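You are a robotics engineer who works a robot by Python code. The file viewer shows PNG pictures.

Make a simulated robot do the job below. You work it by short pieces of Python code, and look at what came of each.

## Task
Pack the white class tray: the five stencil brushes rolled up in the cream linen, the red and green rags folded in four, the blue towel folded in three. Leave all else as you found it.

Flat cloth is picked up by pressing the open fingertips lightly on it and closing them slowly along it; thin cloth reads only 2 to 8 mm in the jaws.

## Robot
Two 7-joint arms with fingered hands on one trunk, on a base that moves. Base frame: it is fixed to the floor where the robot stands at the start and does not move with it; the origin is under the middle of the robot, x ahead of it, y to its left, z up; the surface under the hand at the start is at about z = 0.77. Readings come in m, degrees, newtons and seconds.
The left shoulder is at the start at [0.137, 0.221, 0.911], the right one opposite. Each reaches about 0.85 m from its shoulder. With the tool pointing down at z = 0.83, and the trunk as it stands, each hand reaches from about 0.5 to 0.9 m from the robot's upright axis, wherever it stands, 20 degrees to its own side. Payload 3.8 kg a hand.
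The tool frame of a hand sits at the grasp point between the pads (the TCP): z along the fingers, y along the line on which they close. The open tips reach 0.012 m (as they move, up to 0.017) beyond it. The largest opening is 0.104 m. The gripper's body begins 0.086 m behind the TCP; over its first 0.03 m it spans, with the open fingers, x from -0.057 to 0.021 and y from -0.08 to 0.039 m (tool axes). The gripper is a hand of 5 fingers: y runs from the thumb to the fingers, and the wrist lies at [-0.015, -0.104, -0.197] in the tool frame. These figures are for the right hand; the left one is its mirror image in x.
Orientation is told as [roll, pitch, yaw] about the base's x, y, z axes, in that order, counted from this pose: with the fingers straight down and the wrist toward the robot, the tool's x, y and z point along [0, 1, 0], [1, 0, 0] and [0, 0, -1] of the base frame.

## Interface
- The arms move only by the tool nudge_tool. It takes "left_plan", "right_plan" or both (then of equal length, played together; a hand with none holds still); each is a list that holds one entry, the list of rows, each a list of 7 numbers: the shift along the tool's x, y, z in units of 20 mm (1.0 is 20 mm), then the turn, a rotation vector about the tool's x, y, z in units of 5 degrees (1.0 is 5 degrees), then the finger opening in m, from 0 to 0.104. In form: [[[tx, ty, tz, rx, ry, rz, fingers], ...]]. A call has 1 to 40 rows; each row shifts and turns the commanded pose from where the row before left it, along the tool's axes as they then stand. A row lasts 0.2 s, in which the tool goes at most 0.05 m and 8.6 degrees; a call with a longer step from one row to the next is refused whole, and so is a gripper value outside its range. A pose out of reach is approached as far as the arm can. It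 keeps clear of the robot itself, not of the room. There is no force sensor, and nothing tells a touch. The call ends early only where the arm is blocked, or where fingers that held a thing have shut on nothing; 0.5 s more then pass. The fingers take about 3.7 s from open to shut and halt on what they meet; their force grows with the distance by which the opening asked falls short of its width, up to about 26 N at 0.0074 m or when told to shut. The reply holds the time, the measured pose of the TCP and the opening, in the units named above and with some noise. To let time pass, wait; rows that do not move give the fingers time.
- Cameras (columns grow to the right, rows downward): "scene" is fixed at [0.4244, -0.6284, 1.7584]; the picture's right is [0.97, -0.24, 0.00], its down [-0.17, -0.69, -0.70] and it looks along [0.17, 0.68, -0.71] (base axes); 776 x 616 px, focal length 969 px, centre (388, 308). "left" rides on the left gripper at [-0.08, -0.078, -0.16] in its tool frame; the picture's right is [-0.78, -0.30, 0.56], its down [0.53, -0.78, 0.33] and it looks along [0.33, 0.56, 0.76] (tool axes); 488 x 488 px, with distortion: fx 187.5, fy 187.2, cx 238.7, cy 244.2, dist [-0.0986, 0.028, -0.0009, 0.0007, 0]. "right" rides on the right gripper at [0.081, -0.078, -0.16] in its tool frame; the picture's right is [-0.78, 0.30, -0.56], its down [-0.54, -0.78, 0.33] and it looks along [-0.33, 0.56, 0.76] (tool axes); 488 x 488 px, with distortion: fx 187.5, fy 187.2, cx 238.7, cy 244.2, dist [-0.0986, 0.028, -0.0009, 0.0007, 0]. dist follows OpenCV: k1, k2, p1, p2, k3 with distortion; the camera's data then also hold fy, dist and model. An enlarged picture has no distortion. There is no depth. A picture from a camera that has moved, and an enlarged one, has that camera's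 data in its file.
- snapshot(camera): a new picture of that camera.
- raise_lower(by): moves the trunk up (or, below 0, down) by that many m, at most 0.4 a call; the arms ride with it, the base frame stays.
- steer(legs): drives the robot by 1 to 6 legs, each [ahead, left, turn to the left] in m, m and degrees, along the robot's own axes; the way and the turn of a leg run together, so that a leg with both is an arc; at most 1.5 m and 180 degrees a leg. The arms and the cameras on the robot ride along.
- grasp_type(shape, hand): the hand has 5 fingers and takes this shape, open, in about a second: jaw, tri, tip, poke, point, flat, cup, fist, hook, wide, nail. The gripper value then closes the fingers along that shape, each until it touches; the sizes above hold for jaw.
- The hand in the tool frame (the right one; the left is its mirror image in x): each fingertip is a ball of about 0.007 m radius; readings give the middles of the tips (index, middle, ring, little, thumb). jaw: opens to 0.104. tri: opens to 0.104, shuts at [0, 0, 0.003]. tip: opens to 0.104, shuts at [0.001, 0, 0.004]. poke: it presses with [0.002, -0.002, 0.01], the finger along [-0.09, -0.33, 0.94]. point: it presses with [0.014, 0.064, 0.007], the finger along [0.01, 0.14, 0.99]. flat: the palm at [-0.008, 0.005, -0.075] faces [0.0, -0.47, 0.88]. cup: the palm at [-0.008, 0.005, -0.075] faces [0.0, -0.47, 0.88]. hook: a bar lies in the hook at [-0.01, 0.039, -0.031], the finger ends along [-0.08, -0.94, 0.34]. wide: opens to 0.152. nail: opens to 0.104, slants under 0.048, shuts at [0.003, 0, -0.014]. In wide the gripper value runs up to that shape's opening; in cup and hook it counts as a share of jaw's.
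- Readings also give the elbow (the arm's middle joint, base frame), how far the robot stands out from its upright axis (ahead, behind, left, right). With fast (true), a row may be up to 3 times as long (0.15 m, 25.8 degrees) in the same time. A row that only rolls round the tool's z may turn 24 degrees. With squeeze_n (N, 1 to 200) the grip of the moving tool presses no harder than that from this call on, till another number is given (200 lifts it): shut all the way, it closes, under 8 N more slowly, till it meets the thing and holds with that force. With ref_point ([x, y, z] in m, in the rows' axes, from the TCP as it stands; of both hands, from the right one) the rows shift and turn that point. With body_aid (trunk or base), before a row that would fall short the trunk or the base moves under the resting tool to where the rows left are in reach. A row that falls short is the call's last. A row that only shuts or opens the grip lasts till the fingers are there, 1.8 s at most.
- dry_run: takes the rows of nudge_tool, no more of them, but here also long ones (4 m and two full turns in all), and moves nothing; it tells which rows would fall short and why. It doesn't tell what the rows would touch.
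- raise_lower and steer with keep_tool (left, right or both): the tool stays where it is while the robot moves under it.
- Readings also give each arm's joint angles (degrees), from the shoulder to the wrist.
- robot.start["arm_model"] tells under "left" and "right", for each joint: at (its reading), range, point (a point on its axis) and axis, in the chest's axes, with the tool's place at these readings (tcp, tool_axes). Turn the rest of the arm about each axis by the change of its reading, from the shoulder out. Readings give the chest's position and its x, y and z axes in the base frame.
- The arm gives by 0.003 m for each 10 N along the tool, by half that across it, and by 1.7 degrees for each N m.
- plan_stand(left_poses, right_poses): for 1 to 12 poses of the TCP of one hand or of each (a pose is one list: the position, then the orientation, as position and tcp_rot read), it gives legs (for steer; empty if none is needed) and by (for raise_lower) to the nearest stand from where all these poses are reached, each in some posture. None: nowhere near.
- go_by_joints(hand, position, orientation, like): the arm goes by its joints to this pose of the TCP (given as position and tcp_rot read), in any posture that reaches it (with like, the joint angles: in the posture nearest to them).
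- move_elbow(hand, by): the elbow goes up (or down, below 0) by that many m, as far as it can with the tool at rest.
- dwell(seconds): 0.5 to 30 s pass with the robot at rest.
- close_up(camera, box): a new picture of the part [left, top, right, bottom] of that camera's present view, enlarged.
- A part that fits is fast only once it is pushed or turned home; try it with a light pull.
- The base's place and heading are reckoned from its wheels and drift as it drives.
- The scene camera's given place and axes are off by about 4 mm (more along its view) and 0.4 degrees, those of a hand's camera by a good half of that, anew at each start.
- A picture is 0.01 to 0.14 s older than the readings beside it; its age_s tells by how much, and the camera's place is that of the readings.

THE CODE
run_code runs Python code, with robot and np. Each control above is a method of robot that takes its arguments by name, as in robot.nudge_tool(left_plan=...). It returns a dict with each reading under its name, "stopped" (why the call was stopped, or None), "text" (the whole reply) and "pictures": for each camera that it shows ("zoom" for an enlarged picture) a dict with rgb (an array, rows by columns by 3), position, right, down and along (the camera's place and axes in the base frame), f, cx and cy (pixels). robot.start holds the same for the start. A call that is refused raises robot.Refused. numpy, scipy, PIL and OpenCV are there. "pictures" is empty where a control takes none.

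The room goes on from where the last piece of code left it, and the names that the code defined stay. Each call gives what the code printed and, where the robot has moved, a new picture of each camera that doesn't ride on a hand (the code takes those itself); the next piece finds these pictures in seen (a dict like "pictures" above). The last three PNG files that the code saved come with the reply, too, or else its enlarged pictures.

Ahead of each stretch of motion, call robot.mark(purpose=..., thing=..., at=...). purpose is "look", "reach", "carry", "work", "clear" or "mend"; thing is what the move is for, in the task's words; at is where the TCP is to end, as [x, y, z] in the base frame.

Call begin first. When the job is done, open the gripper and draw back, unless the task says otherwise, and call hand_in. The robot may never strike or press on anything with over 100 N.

Request:
begin()

```text
The code runs in /workdir/runs/start0.
time_s: 0.0
left_position: [0.3908, 0.4335, 1.0002]
left_tcp_rot: [0.3, -0.3, 0.1]
left_finger_gap: 0.1037
left_shape: jaw
left_fingertips: [[-0.006, 0.0579, 0.0029], [0.0115, 0.0581, 0.0043], [0.0282, 0.0596, 0.0002], [0.0427, 0.0569, -0.0192], [0.0001, -0.0589, 0.0019]]
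left_joint angles: [-47.5, 81.8, 133.3, 112.8, 101.4, -108.8, 17.5]
left_elbow: [0.1111, 0.5129, 0.9249]
right_position: [0.5707, 0.0197, 0.9947]
right_tcp_rot: [0.0, 0.5, 0.1]
right_finger_gap: 0.1037
right_shape: jaw
right_fingertips: [[0.0051, 0.0578, 0.0035], [-0.0112, 0.0592, 0.0042], [-0.0287, 0.0589, 0.0005], [-0.0435, 0.0572, -0.019], [-0.0002, -0.0583, 0.0018]]
right_joint angles: [150.3, 18.7, -81.5, 87.4, -93.2, 97.3, -111.8]
right_elbow: [0.3729, -0.2871, 1.0732]
trunk travel left (down, up): [-0.031, 0.425]
robot x, y, heading: [0.0024, 0.0036, -0.1]
stands out: [0.65, 0.32, 0.58, 0.36]
chest position: [0.1013, 0.0002, 0.9291]
chest axes: [[0.8922, -0.0001, -0.4516], [0.0, 1.0, -0.0001], [0.4516, 0.0001, 0.8922]]
at 0 s; pictures: scene
```

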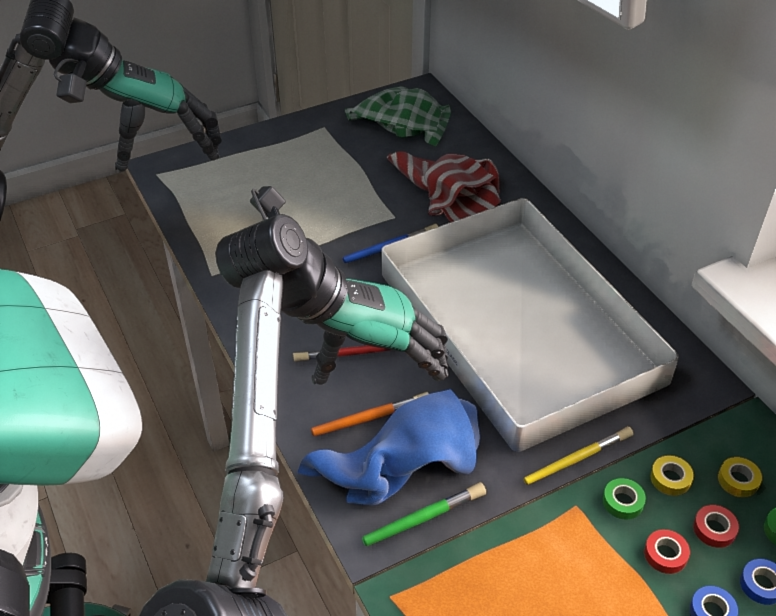

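```python
import numpy as np, cv2, json
from PIL import Image
print(robot.start.keys())
for k,v in robot.start.items():
    if k not in ('pictures','text'): print(k, v)
p=robot.start['pictures']['scene']
print({k:v for k,v in p.items() if k!='rgb'})
L=robot.snapshot(camera='left'); R=robot.snapshot(camera='right')
print(L.keys())
for n,s in (('left',L),('right',R)):
    pp=s['pictures'][n]
    print({k:v for k,v in pp.items() if k!='rgb'})
    Image.fromarray(pp['rgb']).resize((976,976),Image.LANCZOS).save(n+'.png')
Image.fromarray(p['rgb']).resize((1552,1232),Image.LANCZOS).save('scene.png')
```

```text
dict_keys(['stopped', 'text', 'time_s', 'left_position', 'left_tcp_rot', 'left_finger_gap', 'left_shape', 'left_fingertips', 'left_joint angles', 'left_elbow', 'right_position', 'right_tcp_rot', 'right_finger_gap', 'right_shape', 'right_fingertips', 'right_joint angles', 'right_elbow', 'trunk travel left (down, up)', 'robot x, y, heading', 'stands out', 'chest position', 'chest axes', 'pictures', 'arm_model'])
stopped None
time_s 0.0
left_position [0.3908, 0.4335, 1.0002]
left_tcp_rot [0.3, -0.3, 0.1]
left_finger_gap 0.1037
left_shape jaw
left_fingertips [[-0.006, 0.0579, 0.0029], [0.0115, 0.0581, 0.0043], [0.0282, 0.0596, 0.0002], [0.0427, 0.0569, -0.0192], [0.0001, -0.0589, 0.0019]]
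left_joint angles [-47.5, 81.8, 133.3, 112.8, 101.4, -108.8, 17.5]
left_elbow [0.1111, 0.5129, 0.9249]
right_position [0.5707, 0.0197, 0.9947]
right_tcp_rot [0.0, 0.5, 0.1]
right_finger_gap 0.1037
right_shape jaw
right_fingertips [[0.0051, 0.0578, 0.0035], [-0.0112, 0.0592, 0.0042], [-0.0287, 0.0589, 0.0005], [-0.0435, 0.0572, -0.019], [-0.0002, -0.0583, 0.0018]]
right_joint angles [150.3, 18.7, -81.5, 87.4, -93.2, 97.3, -111.8]
right_elbow [0.3729, -0.2871, 1.0732]
trunk travel left (down, up) [-0.031, 0.425]
robot x, y, heading [0.0024, 0.0036, -0.1]
stands out [0.65, 0.32, 0.58, 0.36]
chest position [0.1013, 0.0002, 0.9291]
chest axes [[0.8922, -0.0001, -0.4516], [0.0, 1.0, -0.0001], [0.4516, 0.0001, 0.8922]]
arm_model {'left': {'at': [-47.52, 81.77, 133.27, 112.78, 101.42, -108.85, 17.51], 'range': [[-66.0, 170.0], [-23.0, 147.0], [-147.0, 147.0], [2.0, 144.0], [-164.0, 164.0], [-115.0, 115.0], [-172.0, 172.0]], 'point': [[0.0396, 0.152, 0.0001], [0.0396, 0.221, 0.0001], [0.0303, 0.3077, -0.0083], [0.0107, 0.5131, 0.0013], [0.0195, 0.5111, 0.11], [0.0427, 0.4471, 0.3223], [0.0922, 0.4474, 0.2984]], 'axis': [[0.0001, -1.0, -0.0001], [0.6756, 0.0001, -0.7373], [0.1056, -0.9897, 0.0966], [0.9921, 0.0982, -0.0785], [-0.1037, 0.2872, -0.9522], [-0.1268, -0.9534, -0.2737], [-0.9001, -0.0054, 0.4357]], 'slides': [False, False, False, False, False, False, False], 'tcp': [0.2257, 0.4333, 0.1945], 'tool_axes': [[-0.0045, 1.0, 0.0031], [0.8897, 0.0026, 0.4566], [0.4566, 0.0048, -0.8897]]}, 'right': {'at': [150.34, 18.7, -81.53, 87.39, -93.19, 97.31, -111.83], 'range': [[-66.0, 170.0], [-23.0, 147.0], [-147.0, 147.0], [2.0, 144.0], [-164.0, 164.0], [-115.0, 115.0], [-172.0, 172.0]], 'point': [[0.0396, -0.1522, 0.0001], [0.0396, -0.2212, 0.0001], [0.0806, -0.2493, 0.0722], [0.1772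, -0.2871, 0.2508], [0.1963, -0.2012, 0.3151], [0.2074, 0.0043, 0.4011], [0.2566, 0.0044, 0.3765]], 'axis': [[0.0001, -1.0, -0.0001], [0.8691, 0.0001, -0.4946], [0.4685, -0.3206, 0.8232], [-0.883, -0.1397, 0.4481], [0.05, 0.9213, 0.3856], [-0.4168, 0.3701, -0.8302], [0.8939, 0.0011, -0.4483]], 'slides': [False, False, False, False, False, False, False], 'tcp': [0.3886, 0.0195, 0.2708], 'tool_axes': [[-0.0018, 1.0, -0.0011], [0.896, 0.0021, 0.4441], [0.4441, -0.0002, -0.896]]}}
{'position': array([ 0.4244, -0.6284,  1.7584]), 'right': array([ 0.9705, -0.2409,  0.    ]), 'down': array([-0.1715, -0.6908, -0.7025]), 'along': array([ 0.1693,  0.6818, -0.7117]), 'f': 969.3, 'cx': 388.0, 'cy': 308.0, 'age_s': 0.124}
dict_keys(['stopped', 'text', 'taken', 'pictures'])
{'position': array([0.3114, 0.352 , 1.1585]), 'right': array([-0.2914, -0.7743, -0.5617]), 'down': array([-0.7768,  0.5342, -0.3334]), 'along': array([ 0.5582,  0.3393, -0.7572]), 'f': 187.5, 'cx': 238.7, 'cy': 244.2, 'fy': 187.2, 'dist': array([-0.0986,  0.028 , -0.0009,  0.0007,  0.    ]), 'model': 'radial', 'age_s': 0.14}
{'position': array([0.4946, 0.0998, 1.1561]), 'right': array([ 0.3033, -0.7753,  0.554 ]), 'down': array([-0.7787, -0.5368, -0.3248]), 'along': array([ 0.5492, -0.3329, -0.7665]), 'f': 187.5, 'cx': 238.7, 'cy': 244.2, 'fy': 187.2, 'dist': array([-0.0986,  0.028 , -0.0009,  0.0007,  0.    ]), 'model': 'radial', 'age_s': 0.112}
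at 0 s; pictures: left.png, right.png, scene.png
```

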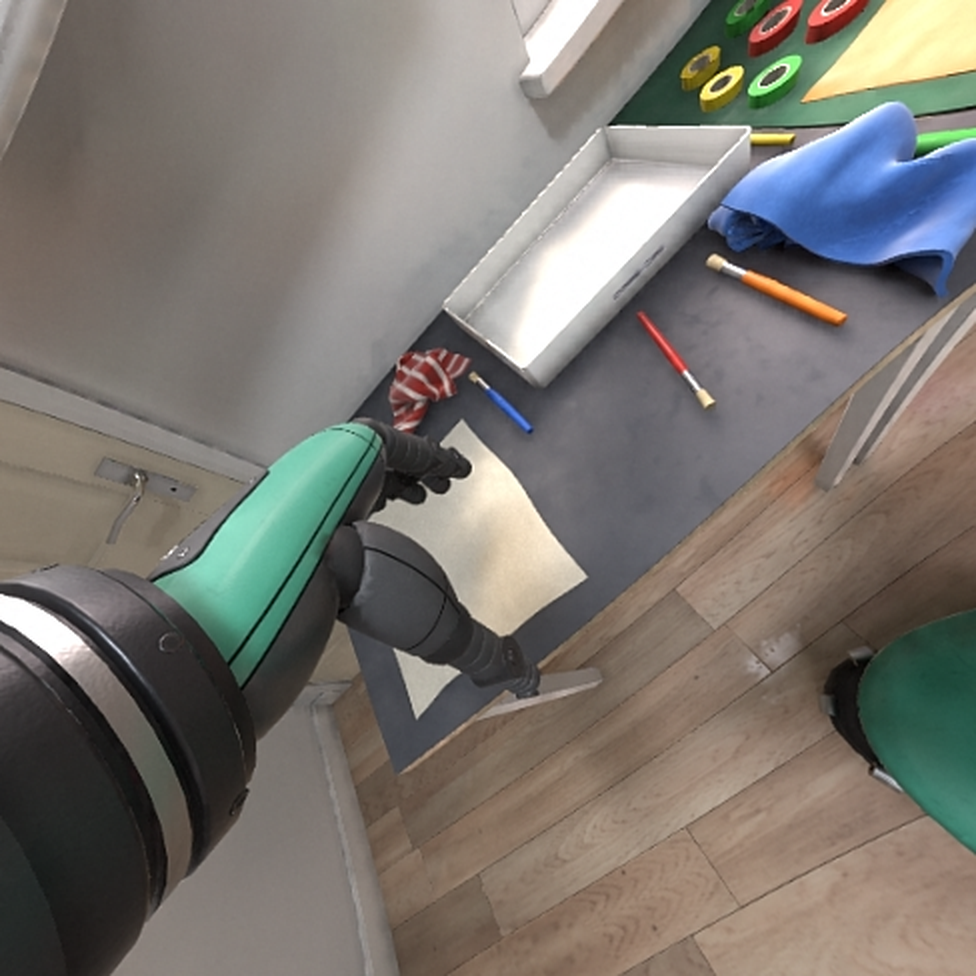

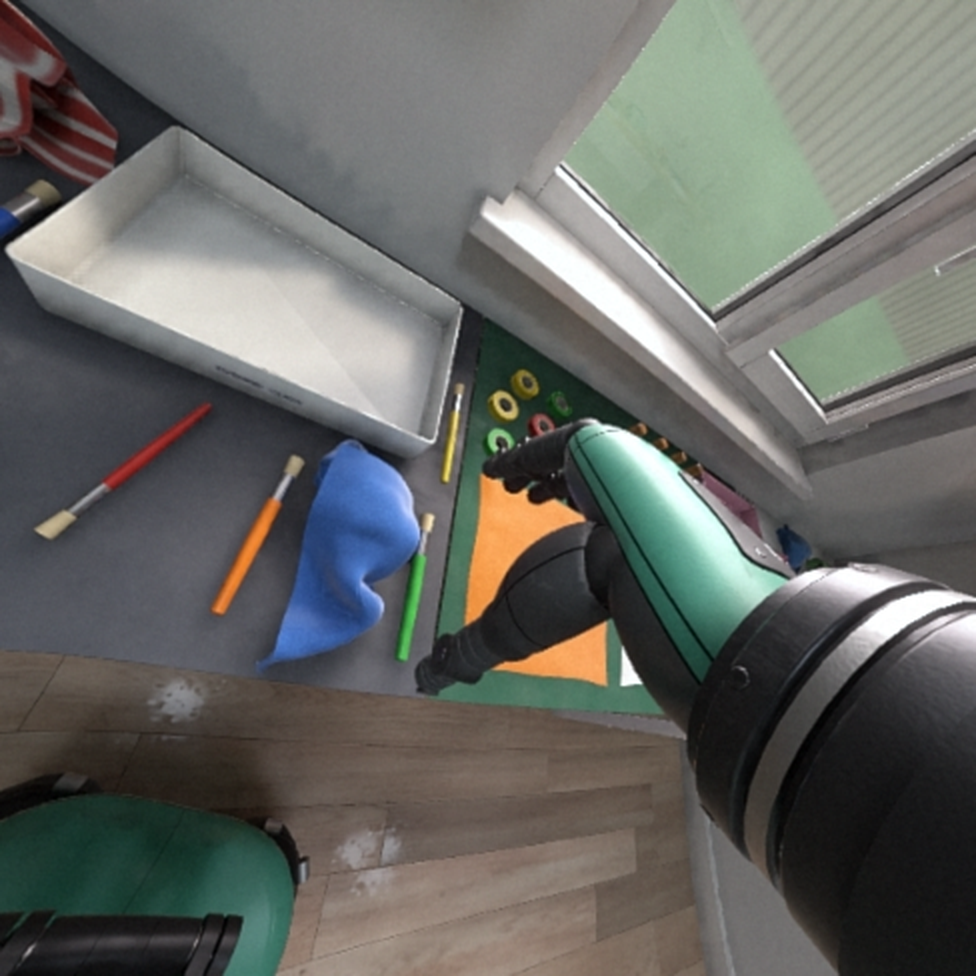

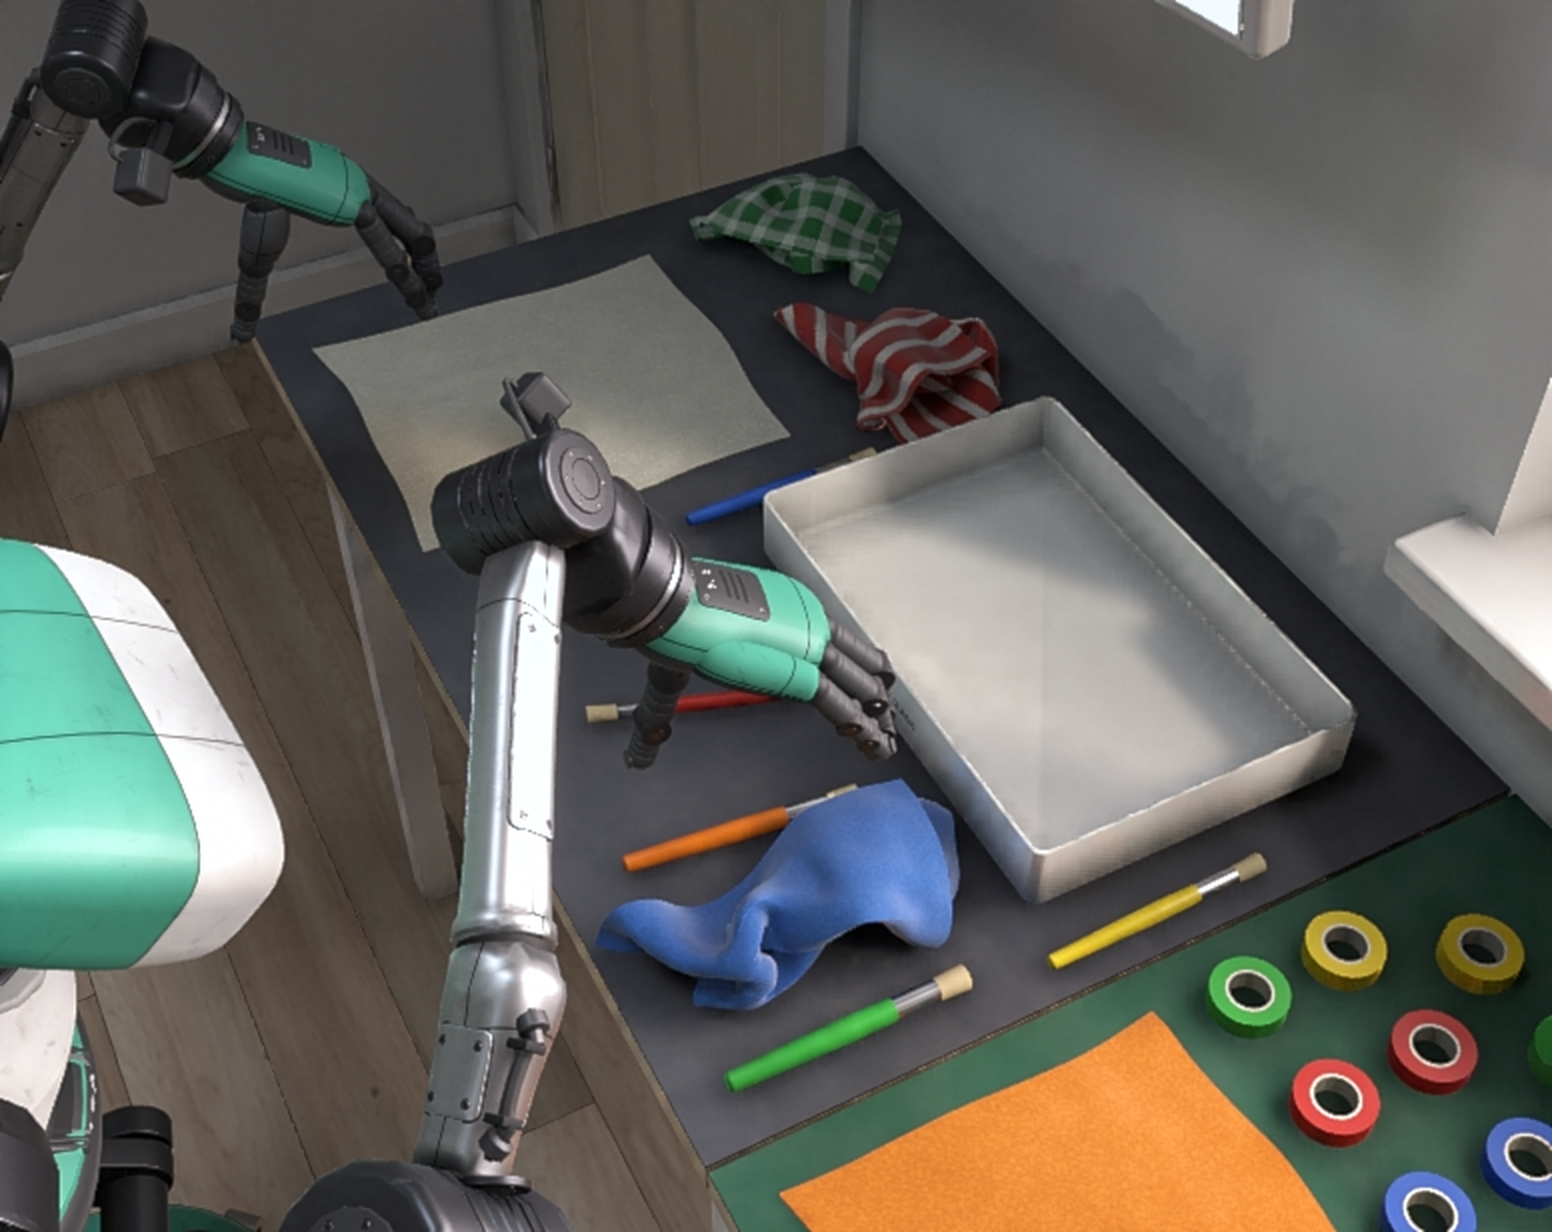

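```python
from scipy.spatial.transform import Rotation as Rot
from PIL import ImageDraw
def proj(c,P):
    P=np.atleast_2d(np.array(P,float))-c['position']
    x=P@c['right']; y=P@c['down']; z=P@c['along']
    z=np.where(z<1e-3,1e-3,z)
    a=x/z;b=y/z
    if c.get('dist') is not None:
        k1,k2,p1,p2,k3=c['dist']; r2=a*a+b*b
        rad=1+k1*r2+k2*r2*r2+k3*r2**3
        a,b=a*rad+2*p1*a*b+p2*(r2+2*a*a), b*rad+p1*(r2+2*b*b)+2*p2*a*b
    return np.stack([c['f']*a+c['cx'],c.get('fy',c['f'])*b+c['cy']],-1)
def ray(c,u,v):
    a=(u-c['cx'])/c['f']; b=(v-c['cy'])/c.get('fy',c['f'])
    if c.get('dist') is not None:
        k1,k2,p1,p2,k3=c['dist']; a0,b0=a,b
        for i in range(40):
            r2=a*a+b*b; rad=1+k1*r2+k2*r2*r2+k3*r2**3
            a=(a0-(2*p1*a*b+p2*(r2+2*a*a)))/rad; b=(b0-(p1*(r2+2*b*b)+2*p2*a*b))/rad
    d=a*c['right']+b*c['down']+c['along']
    return d/np.linalg.norm(d)
def bp(c,u,v,z):
    d=ray(c,u,v); return c['position']+d*(z-c['position'][2])/d[2]
def tri(obs):
    A=np.zeros((3,3));b=np.zeros(3)
    for c,u,v in obs:
        d=ray(c,u,v);M=np.eye(3)-np.outer(d,d);A+=M;b+=M@c['position']
    P=np.linalg.solve(A,b)
    res=[np.linalg.norm(np.cross(P-c['position'],ray(c,u,v))) for c,u,v in obs]
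    return P,np.round(res,4)
def ortho(c,xr=(0.35,1.05),yr=(-0.3,0.9),z=0.77,res=0.001,grid=0.05,name=None,pts=None):
    # picture: up = +x, left = +y
    xs=np.arange(xr[1],xr[0],-res); ys=np.arange(yr[1],yr[0],-res)
    X,Y=np.meshgrid(xs,ys,indexing='ij')
    uv=proj(c,np.stack([X.ravel(),Y.ravel(),np.full(X.size,z)],1)).reshape(X.shape+(2,)).astype(np.float32)
    im=cv2.remap(np.ascontiguousarray(c['rgb']),uv[...,0],uv[...,1],cv2.INTER_CUBIC)
    raw=im.copy()
    if grid:
        ov=im.copy()
        for x in np.arange(np.ceil(xr[0]/grid)*grid,xr[1],grid):
            r=int(round((xr[1]-x)/res)); cv2.line(ov,(0,r),(im.shape[1],r),(255,255,0),1)
        for y in np.arange(np.ceil(yr[0]/grid)*grid,yr[1],grid):
            r=int(round((yr[1]-y)/res)); cv2.line(ov,(r,0),(r,im.shape[0]),(255,255,0),1)
        im=cv2.addWeighted(im,0.75,ov,0.25,0)
        for x in np.arange(np.ceil(xr[0]/grid)*grid,xr[1],grid):
            r=int(round((xr[1]-x)/res)); cv2.putText(im,'%.2f'%x,(2,r-2),0,0.45,(255,255,0),1,cv2.LINE_AA)
        for y in np.arange(np.ceil(yr[0]/grid)*grid,yr[1],grid):
            r=int(round((yr[1]-y)/res)); cv2.putText(im,'%.2f'%y,(r+2,12),0,0.4,(255,255,0),1,cv2.LINE_AA)
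    if pts is not None:
        for p in pts:
            cv2.circle(im,(int(round((yr[1]-p[1])/res)),int(round((xr[1]-p[0])/res))),4,(255,0,255),1,cv2.LINE_AA)
    if name: Image.fromarray(im).save(name)
    return raw
S0=robot.start['pictures']['scene']; L0=L['pictures']['left']; R0=R['pictures']['right']
ortho(S0,name='o1.png');ortho(L0,name='o2.png');ortho(R0,name='o3.png');
```

```text
at 0 s; pictures: o1.png, o2.png, o3.png
```

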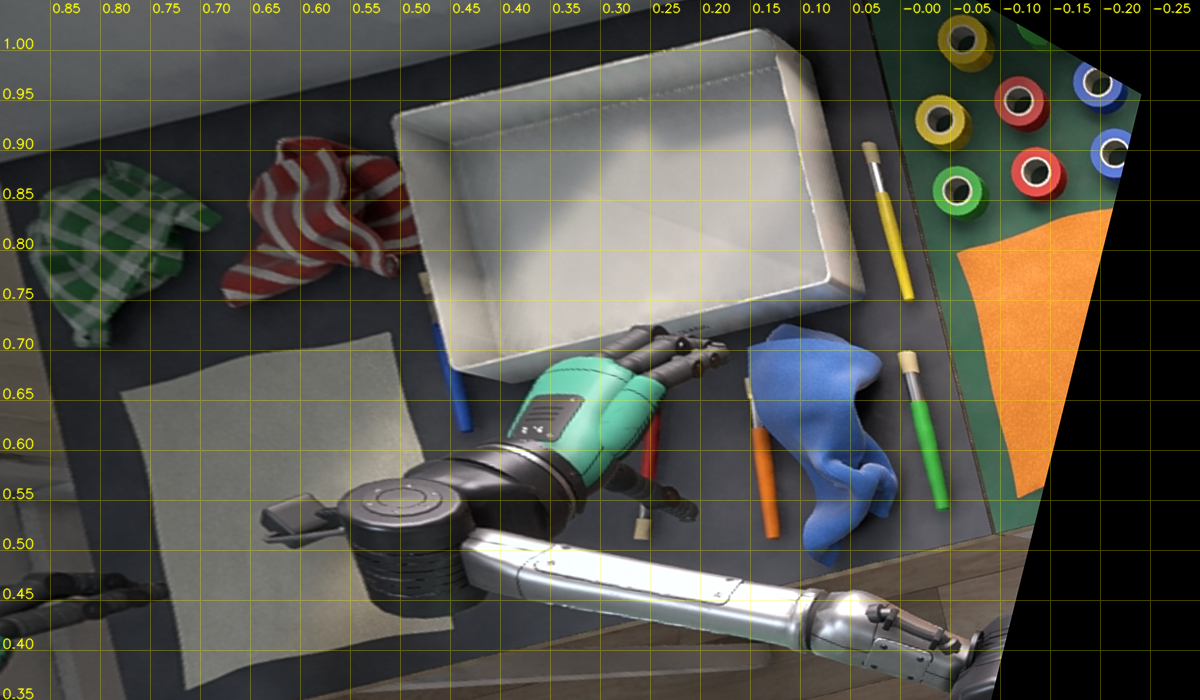

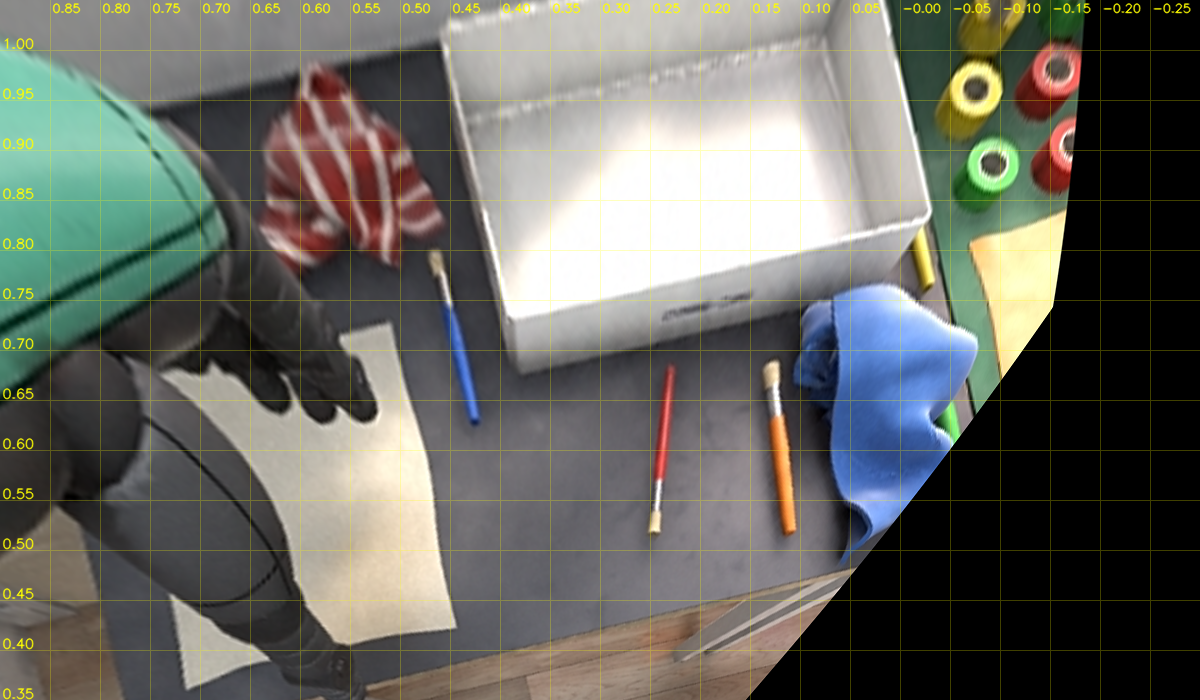

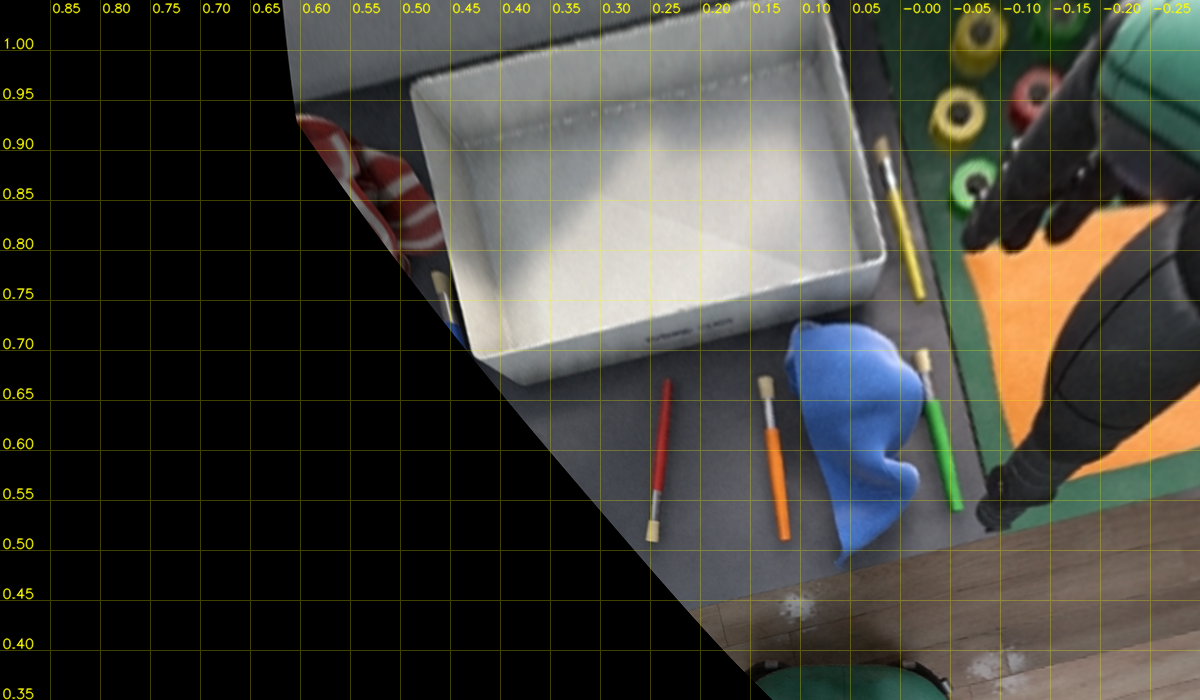

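```python
def zoom(cam,box,name=None):
    r=robot.close_up(camera=cam,box=list(box)); c=r['pictures']['zoom']
    if name: Image.fromarray(c['rgb']).save(name)
    return c
Zg=zoom('scene',[335,60,465,170],'z1.png'); print(Zg['rgb'].shape,{k:v for k,v in Zg.items() if k!='rgb'})
Zr=zoom('scene',[380,125,510,235],'z2.png')
Zb=zoom('scene',[290,365,500,535],'z3.png')
```

```text
(616, 776, 3) {'position': array([ 0.4244, -0.6284,  1.7584]), 'right': array([ 0.9705, -0.2409,  0.    ]), 'down': array([-0.1715, -0.6908, -0.7025]), 'along': array([ 0.1693,  0.6818, -0.7117]), 'f': 5428.0, 'cx': 320.8, 'cy': 1388.8, 'age_s': 0.124}
at 0 s; pictures: z1.png, z2.png, z3.png
```

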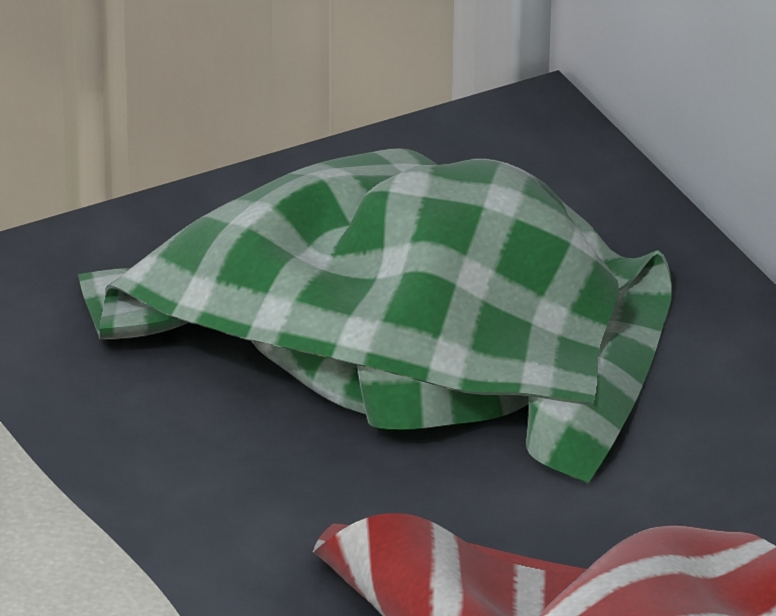

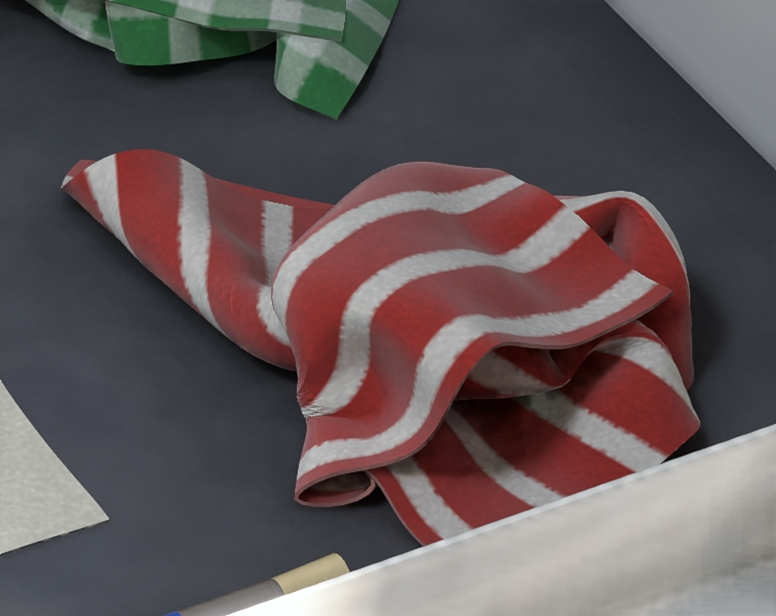

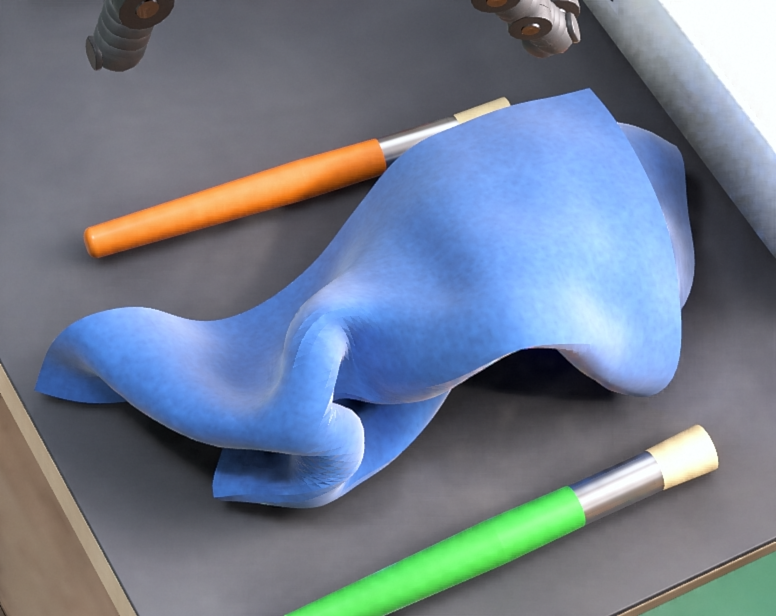

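```python
# table edges in the scene picture
for nm,(u,v) in dict(farleft=(430.5,73.5),frontleft=(126,161),frontright=(354,583),backright=(754,397)).items():
    print(nm,bp(S0,u,v,0.77).round(4))
TH=np.radians(13.0)
def setTH(t):
    global TH,EU,EV,RT
    TH=t;EU=np.array([np.cos(t),np.sin(t),0]);EV=np.array([-np.sin(t),np.cos(t),0]);RT=np.stack([EU,EV,[0,0,1]],1)
setTH(TH)
def T2B(p): return np.asarray(p,float)@RT.T
def B2T(p): return np.asarray(p,float)@RT
def camT(c):
    d=dict(c)
    for k in ('position','right','down','along'): d[k]=B2T(c[k])
    return d
def boxfor(c,ur,vr,zr=(0.77,0.79)):
    P=np.array([[a,b,z] for a in ur for b in vr for z in zr]); uv=proj(c,P)
    H,W=c['rgb'].shape[:2]
    return [int(max(0,uv[:,0].min())),int(max(0,uv[:,1].min())),int(min(W,uv[:,0].max()+1)),int(min(H,uv[:,1].max()+1))]
ST=camT(S0)
ortho(ST,(0.43,1.12),(-0.27,0.72),name='o1.png',res=0.0007)
z=camT(zoom('scene',boxfor(ST,(0.48,0.92),(-0.22,0.02))))
ortho(z,(0.48,0.92),(-0.22,0.02),z=0.777,res=0.0004,grid=0.02,name='o2.png');
z=camT(zoom('right',boxfor(camT(R0),(0.5,0.74),(-0.05,0.16))))
ortho(z,(0.5,0.74),(-0.05,0.16),z=0.777,res=0.0003,grid=0.02,name='o3.png');
```

```text
farleft [0.8866 0.9012 0.77  ]
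frontleft [0.3149 0.7626 0.77  ]
frontright [ 0.5184 -0.0921  0.77  ]
backright [1.0866 0.0432 0.77  ]
at 0 s; pictures: o1.png, o2.png, o3.png
```

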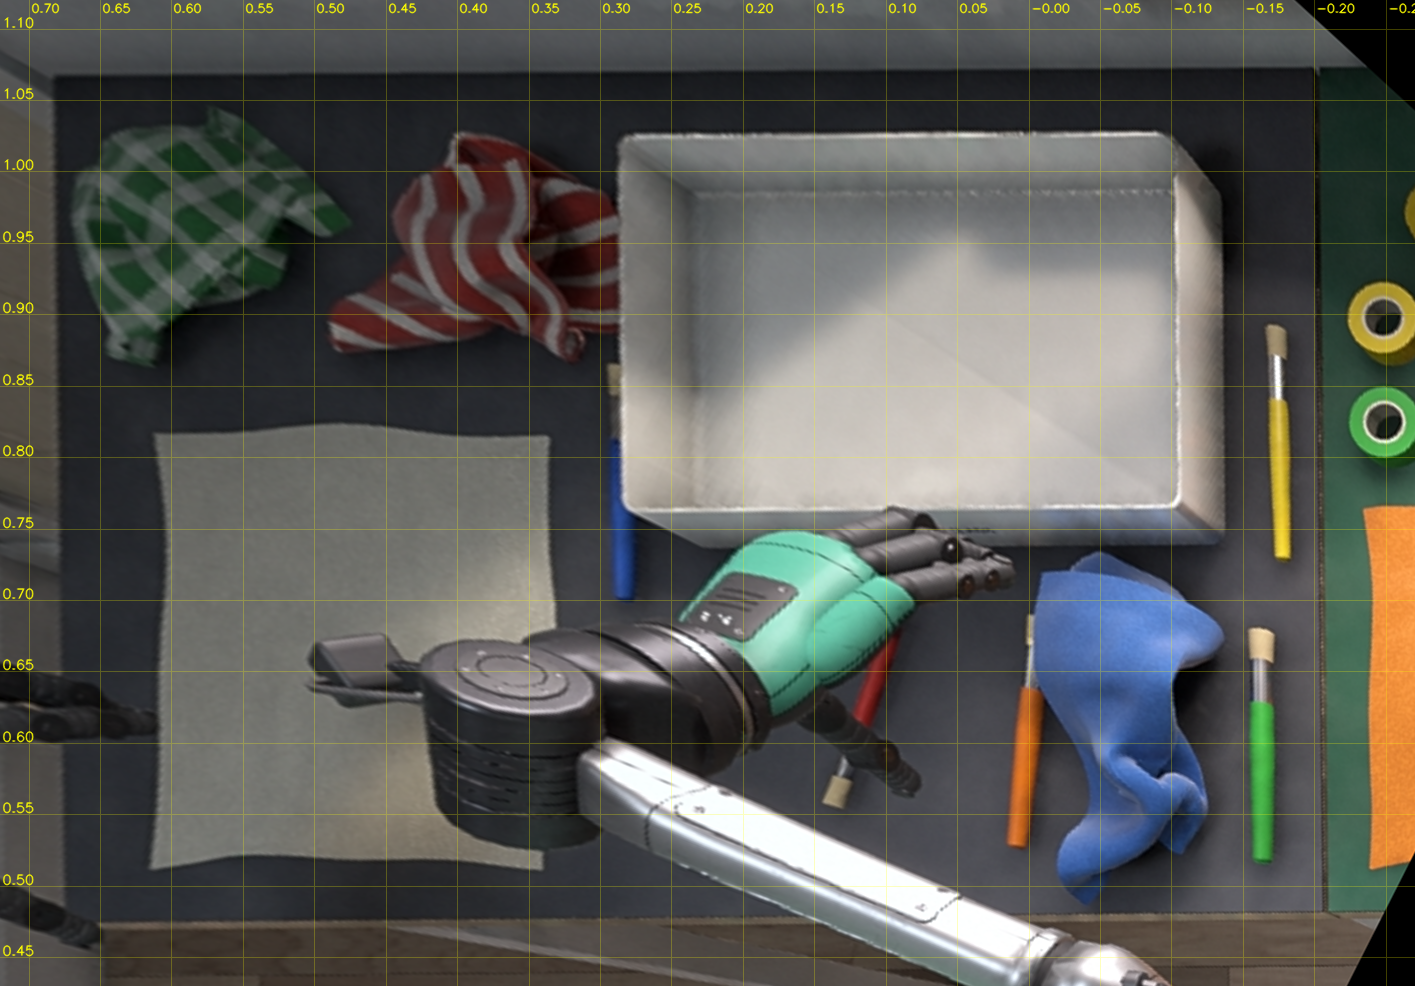

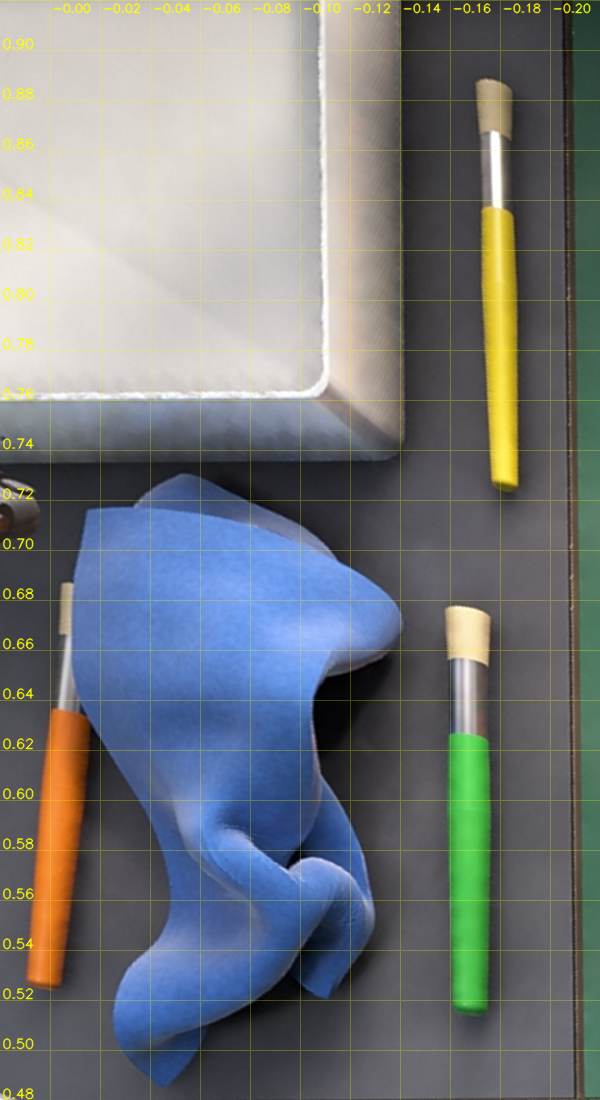

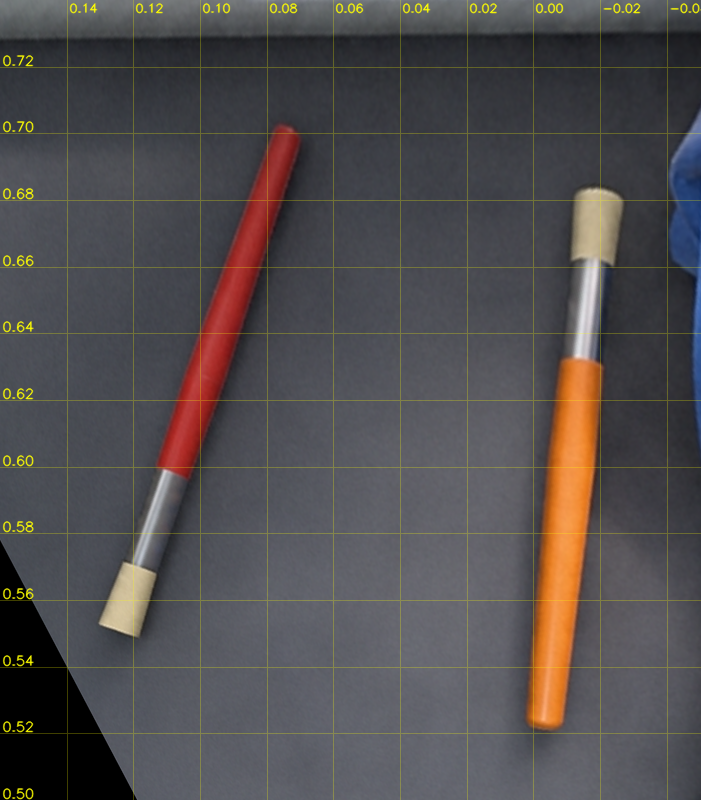

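```python
setTH(np.radians(13.35))
AM=robot.start['arm_model']
R00=np.array([[0,1,0],[1,0,0],[0,0,-1.]]).T
def rpy2R(r): return Rot.from_euler('xyz',r,degrees=True).as_matrix()@R00
def R2rpy(M): return Rot.from_matrix(M@R00.T).as_euler('xyz',degrees=True)
def fk(h,q,full=False):
    m=AM[h]; Rc=np.eye(3); t=np.zeros(3); pts=[];axs=[]
    for i in range(7):
        a=np.array(m['axis'][i]);a=a/np.linalg.norm(a);p=np.array(m['point'][i])
        pts.append(Rc@p+t);axs.append(Rc@a)
        Ri=Rot.from_rotvec(a*np.radians(q[i]-m['at'][i])).as_matrix()
        t=t+Rc@(p-Ri@p); Rc=Rc@Ri
    P=Rc@np.array(m['tcp'])+t; M=Rc@np.array(m['tool_axes']).T
    return (P,M,np.array(pts),np.array(axs)) if full else (P,M)
def ik(h,P,M,q0,it=150):
    rg=np.array(AM[h]['range']);q=np.array(q0,float);mid=rg.mean(1);half=(rg[:,1]-rg[:,0])/2
    for k in range(it):
        p,m,pts,axs=fk(h,q,True)
        e=np.r_[P-p,0.2*Rot.from_matrix(M@m.T).as_rotvec()]
        J=np.r_[np.cross(axs,p-pts).T,0.2*axs.T]
        Ji=J.T@np.linalg.inv(J@J.T+1e-4*np.eye(6))
        s=(q-mid)/half
        dq=Ji@e+(np.eye(7)-Ji@J)@(-0.15*s**5)*(k<it-10)
        n=np.abs(dq).max()
        if n>0.2:dq*=0.2/n
        q=np.clip(q+np.degrees(dq),rg[:,0],rg[:,1])
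        if n<2e-4:break
    return q,np.linalg.norm(e),np.minimum(q-rg[:,0],rg[:,1]-q).min()
st=robot.start
CP=np.array(st['chest position']);CA=np.array(st['chest axes']).T
for h in('left','right'):
    p,m=fk(h,st[h+'_joint angles']);print(CP+CA@p,R2rpy(CA@m))
def test(h,pT,rpyT,su,sv,dz):
    P=CA.T@(np.array(pT)-np.array([su,sv,dz])-CP);M=CA.T@rpy2R(rpyT)
    seeds=[st[h+'_joint angles']]
    o=np.array(st[('left' if h=='right' else 'right')+'_joint angles'])
    best=None
    rng=np.random.default_rng(0);rg=np.array(AM[h]['range'])
    seeds+= [rg[:,0]+(rg[:,1]-rg[:,0])*rng.uniform(0.2,0.8,7) for i in range(3)]
    out=[ik(h,P,M,s,80) for s in seeds]
    ok=[o for o in out if o[1]<0.002]
    if not ok: return 'X%.0f'%(1000*min(o[1] for o in out))
    return '%.0f'%max(o[2] for o in ok)
poses=[('right',[0.81,-0.175,0.775],[0,0,90]),('right',[0.60,-0.165,0.775],[0,0,90]),('right',[0.6,0.0,0.775],[0,0,90]),('right',[0.58,0.47,0.775],[0,0,0]),('right',[0.52,0.37,0.775],[0,0,0]),('right',[0.52,0.37,0.775],[0,0,45]),('right',[0.81,0.37,0.775],[0,0,0]),('right',[0.81,0.37,0.775],[0,0,45]),('left',[0.52,0.58,0.775],[0,0,0]),('left',[0.52,0.58,0.775],[0,0,-45]),('left',[0.81,0.58,0.775],[0,0,0]),('left',[0.97,0.5,0.79],[0,0,0]),('right',[0.97,0.3,0.79],[0,0,0]),('right',[0.94,0.05,0.79],[0,0,0]),('left',[0.78,0.29,0.775],[0,0,-90]),('right',[0.6,0.35,1.05],[0,0,0])]
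for su,sv,dz in [(0,0.3,0),(0,0.3,0.12),(0.05,0.3,0.12),(0.05,0.3,0.2),(0.08,0.4,0.2),(0.05,0.4,0.12)]:
    print(su,sv,dz,[test(h,p,r,su,sv,dz) for h,p,r in poses])
```

```text
[0.39070174 0.43329581 1.00099308] [ 0.30150059 -0.42179228  0.10784996]
[0.5702902  0.01983276 0.99508644] [0.02424634 0.49777248 0.12125714]
0 0.3 0 ['X117', '11', '28', '18', '29', '29', 'X10', 'X19', '9', '23', '50', 'X87', 'X111', 'X68', 'X37', '16']
0 0.3 0.12 ['X113', '22', '39', '17', '32', '29', 'X11', 'X19', '9', '22', '53', 'X88', 'X112', 'X69', 'X38', '24']
0.05 0.3 0.12 ['X76', '25', '42', '18', '24', '20', '20', '23', 'X4', '13', '39', 'X50', 'X73', 'X25', '9', '21']
0.05 0.3 0.2 ['X92', '32', '49', '15', '29', '25', '16', '18', '6', '18', '30', 'X57', 'X85', 'X34', 'X10', '26']
0.08 0.4 0.2 ['X113', '18', '42', '30', '10', '10', '37', '44', 'X10', '6', '34', 'X42', 'X42', 'X24', 'X10', '21']
0.05 0.4 0.12 ['X122', '7', '32', '34', '9', '10', '39', '41', 'X18', '6', '41', 'X54', 'X55', 'X39', 'X22', '20']
at 0 s; pictures: none, as the robot has not moved
```

```python
print('wall foot',[B2T(bp(S0,u,v,0.0)).round(2) for u,v in [(10,203),(125,175),(262,128)]])
print('leg foot',B2T(bp(S0,217,447,0.0)).round(2))
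for z in (0.15,0.3): print('base front',[bp(R0,u/2,v/2,z).round(2) for u,v in [(60,790),(180,800),(280,830),(300,880)]])
# tray rim by two cameras
for nm,o in dict(nl=[(S0,383,248),(R0,4,126),(L0,271,191)],nr=[(S0,520,427),(R0,217,221),(L0,375,64)],fl=[(S0,524,199),(R0,89,63.5),(L0,222,154)],fr=[(S0,678,357),(R0,231,151),(L0,299,63)]).items():
    P,r=tri(o);print(nm,B2T(P).round(3),r)
for nm,o in dict(lin_nr=[(S0,211.5,276),(L0,294,288.5)],lin_fr=[(S0,395,218),(L0,231.5,210)],lin_nl=[(S0,156.5,175),(L0,208,359.5)],orange=[(S0,577,506),(R0,240.5,237),(L0,401,50.5)]).items():
    P,r=tri(o);print(nm,B2T(P).round(3),r)
robot.mark(purpose='reach',thing='yellow stencil brush',at=list(T2B([0.81,-0.178,0.78]).round(3)))
r=robot.grasp_type(shape='nail',hand='right'); print(r['text'])
zoom('scene',[290,250,470,400],'z1.png');zoom('right',[150,170,400,420],'z2.png');
```

```text
wall foot [array([0.3, 1.7, 0. ]), array([ 0.63,  1.68, -0.  ]), array([1.08, 1.71, 0.  ])]
leg foot [0.52 0.62 0.  ]
base front [array([0.2 , 0.18, 0.15]), array([0.22, 0.  , 0.15]), array([ 0.21, -0.2 ,  0.15]), array([ 0.14, -0.29,  0.15])]
base front [array([0.24, 0.17, 0.3 ]), array([0.26, 0.02, 0.3 ]), array([ 0.25, -0.16,  0.3 ]), array([ 0.19, -0.23,  0.3 ])]
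nl [0.734 0.219 0.815] [0.0112 0.0061 0.0168]
nr [ 0.737 -0.146  0.829] [0.0006 0.003  0.0024]
fl [0.981 0.22  0.824] [0.0023 0.0052 0.0032]
fr [ 0.98  -0.143  0.831] [0.0027 0.0041 0.0068]
lin_nr [0.512 0.334 0.773] [0.0007 0.0007]
lin_fr [0.815 0.327 0.773] [0.0005 0.0005]
lin_nl [0.518 0.617 0.764] [0.0004 0.0004]
orange [ 0.758 -0.244  0.776] [0.0017 0.0035 0.0019]
time_s: 0.9
left_position: [0.3908, 0.4335, 1.0002]
left_tcp_rot: [0.3, -0.3, 0.1]
left_finger_gap: 0.1037
left_shape: jaw
left_fingertips: [[-0.006, 0.0579, 0.0029], [0.0115, 0.0581, 0.0043], [0.0282, 0.0596, 0.0002], [0.0427, 0.0569, -0.0192], [0.0001, -0.0589, 0.0019]]
left_joint angles: [-47.5, 81.8, 133.3, 112.8, 101.4, -108.8, 17.5]
left_elbow: [0.1111, 0.5129, 0.9249]
right_position: [0.5706, 0.0197, 0.9948]
right_tcp_rot: [0.0, 0.5, 0.1]
right_finger_gap: 0.1034
right_shape: nail
right_fingertips: [[0.0002, 0.0582, 0.0038], [-0.0085, -0.0047, -0.0422], [-0.0242, -0.008, -0.0499], [-0.0361, -0.0085, -0.0566], [-0.0002, -0.0583, 0.0018]]
right_joint angles: [150.3, 18.7, -81.5, 87.4, -93.2, 97.3, -111.8]
right_elbow: [0.3729, -0.2871, 1.0732]
trunk travel left (down, up): [-0.031, 0.425]
robot x, y, heading: [0.0024, 0.0036, -0.1]
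stands out: [0.64, 0.32, 0.58, 0.36]
chest position: [0.1013, 0.0002, 0.9291]
chest axes: [[0.8922, -0.0001, -0.4516], [0.0, 1.0, -0.0001], [0.4516, 0.0001, 0.8922]]
at 1 s; pictures: scene, z1.png, z2.png
```

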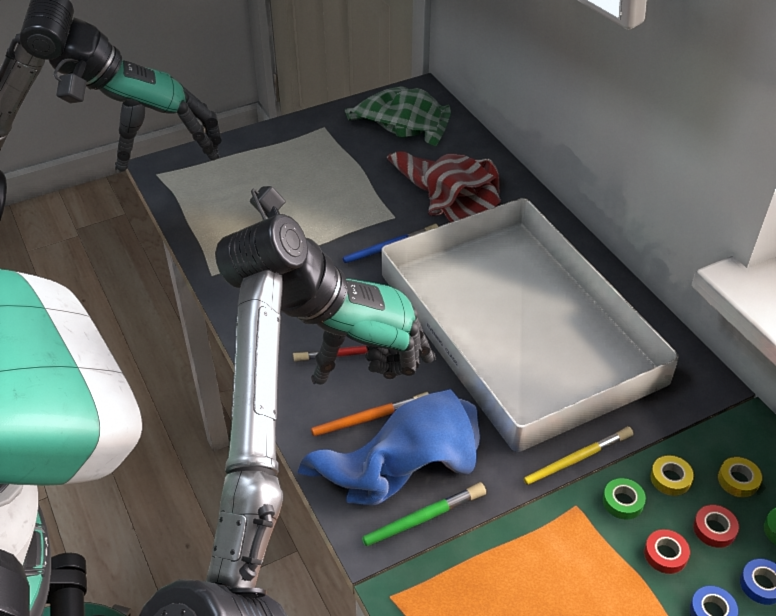

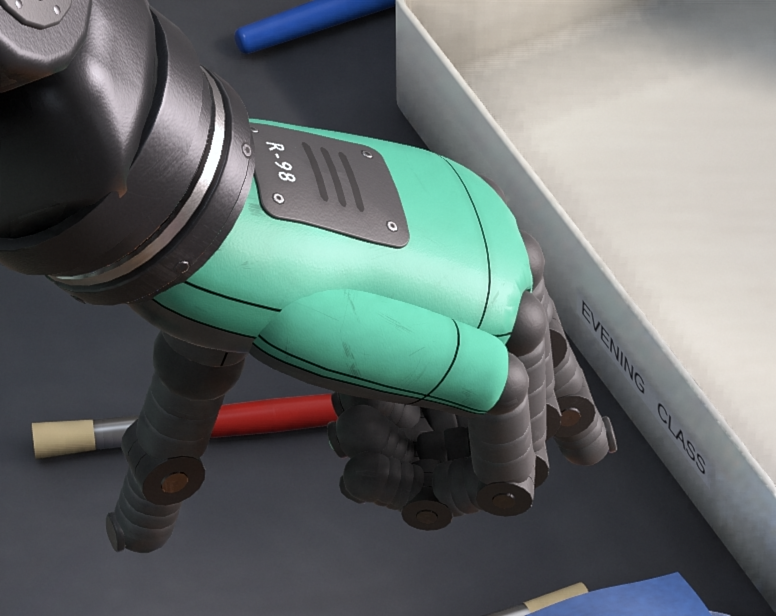

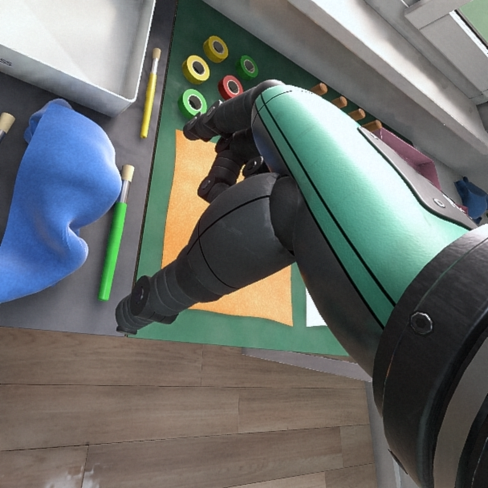

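```python
def follow(h,keys,su,sv,dz,q=None,n=6):
    q=np.array(st[h+'_joint angles'] if q is None else q);out=[]
    for a,b in zip(keys[:-1],keys[1:]):
        worst=0;mm=99
        for s in np.linspace(0,1,n+1)[1:]:
            k=np.array(a)*(1-s)+np.array(b)*s
            P=CA.T@(k[:3]-np.array([su,sv,dz])-CP);M=CA.T@rpy2R(k[3:])
            q,e,m=ik(h,P,M,q,40);worst=max(worst,e);mm=min(mm,m)
        out.append('X%.0f'%(worst*1000) if worst>0.002 else '%.0f'%mm)
    return out,q
for su,sv,dz in [(0.1,0.2,0.1),(0.13,0.2,0.1),(0.13,0.25,0.1),(0.13,0.25,0.18),(0.16,0.25,0.15),(0.16,0.3,0.15),(0.13,0.25,0)]:
    k0=[su+0.57,sv+0.02,0.995+dz,0,0,0]
    keys=[k0,[0.81,-0.178,0.78,0,0,-90],[0.6,0.47,0.78,0,0,0],[0.6,-0.167,0.78,0,0,90],[0.62,0.47,0.78,0,0,0],[0.61,0,0.78,0,0,85],[0.62,0.1,0.78,0,0,72],[0.78,0.283,0.78,0,0,90],[0.68,0.47,0.78,0,0,0],[0.74,0.47,0.78,0,0,0]]
    print(su,sv,dz,follow('right',keys,su,sv,dz)[0])
print(follow('right',[[0.7,0.27,1.095,0,0,0],[0.81,-0.178,0.78,0,0,-90]],0.13,0.25,0.1))
```

```text
0.1 0.2 0.1 ['15', 'X23', 'X308', 'X193', 'X201', 'X180', 'X253', 'X128', 'X126']
0.13 0.2 0.1 ['14', 'X26', 'X316', 'X207', 'X200', 'X175', 'X203', 'X100', 'X82']
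0.13 0.25 0.1 ['14', '7', 'X344', 'X243', 'X232', 'X205', 'X206', 'X108', '5']
0.13 0.25 0.18 ['16', '5', 'X369', 'X263', 'X257', 'X232', 'X232', 'X124', '4']
0.16 0.25 0.15 ['14', '5', 'X366', 'X261', 'X249', 'X227', 'X194', 'X92', '6']
0.16 0.3 0.15 ['14', '13', 'X396', 'X294', 'X283', 'X265', 'X206', 'X108', '16']
0.13 0.25 0 ['10', '9', 'X306', 'X211', 'X178', 'X157', 'X187', 'X97', '6']
(['14'], array([ 123.09881125,   47.79082117, -106.10550731,   71.07628009,
       -116.27586511,   95.29847177,  -66.67762778]))
at 1 s; pictures: none, as the robot has not moved
```

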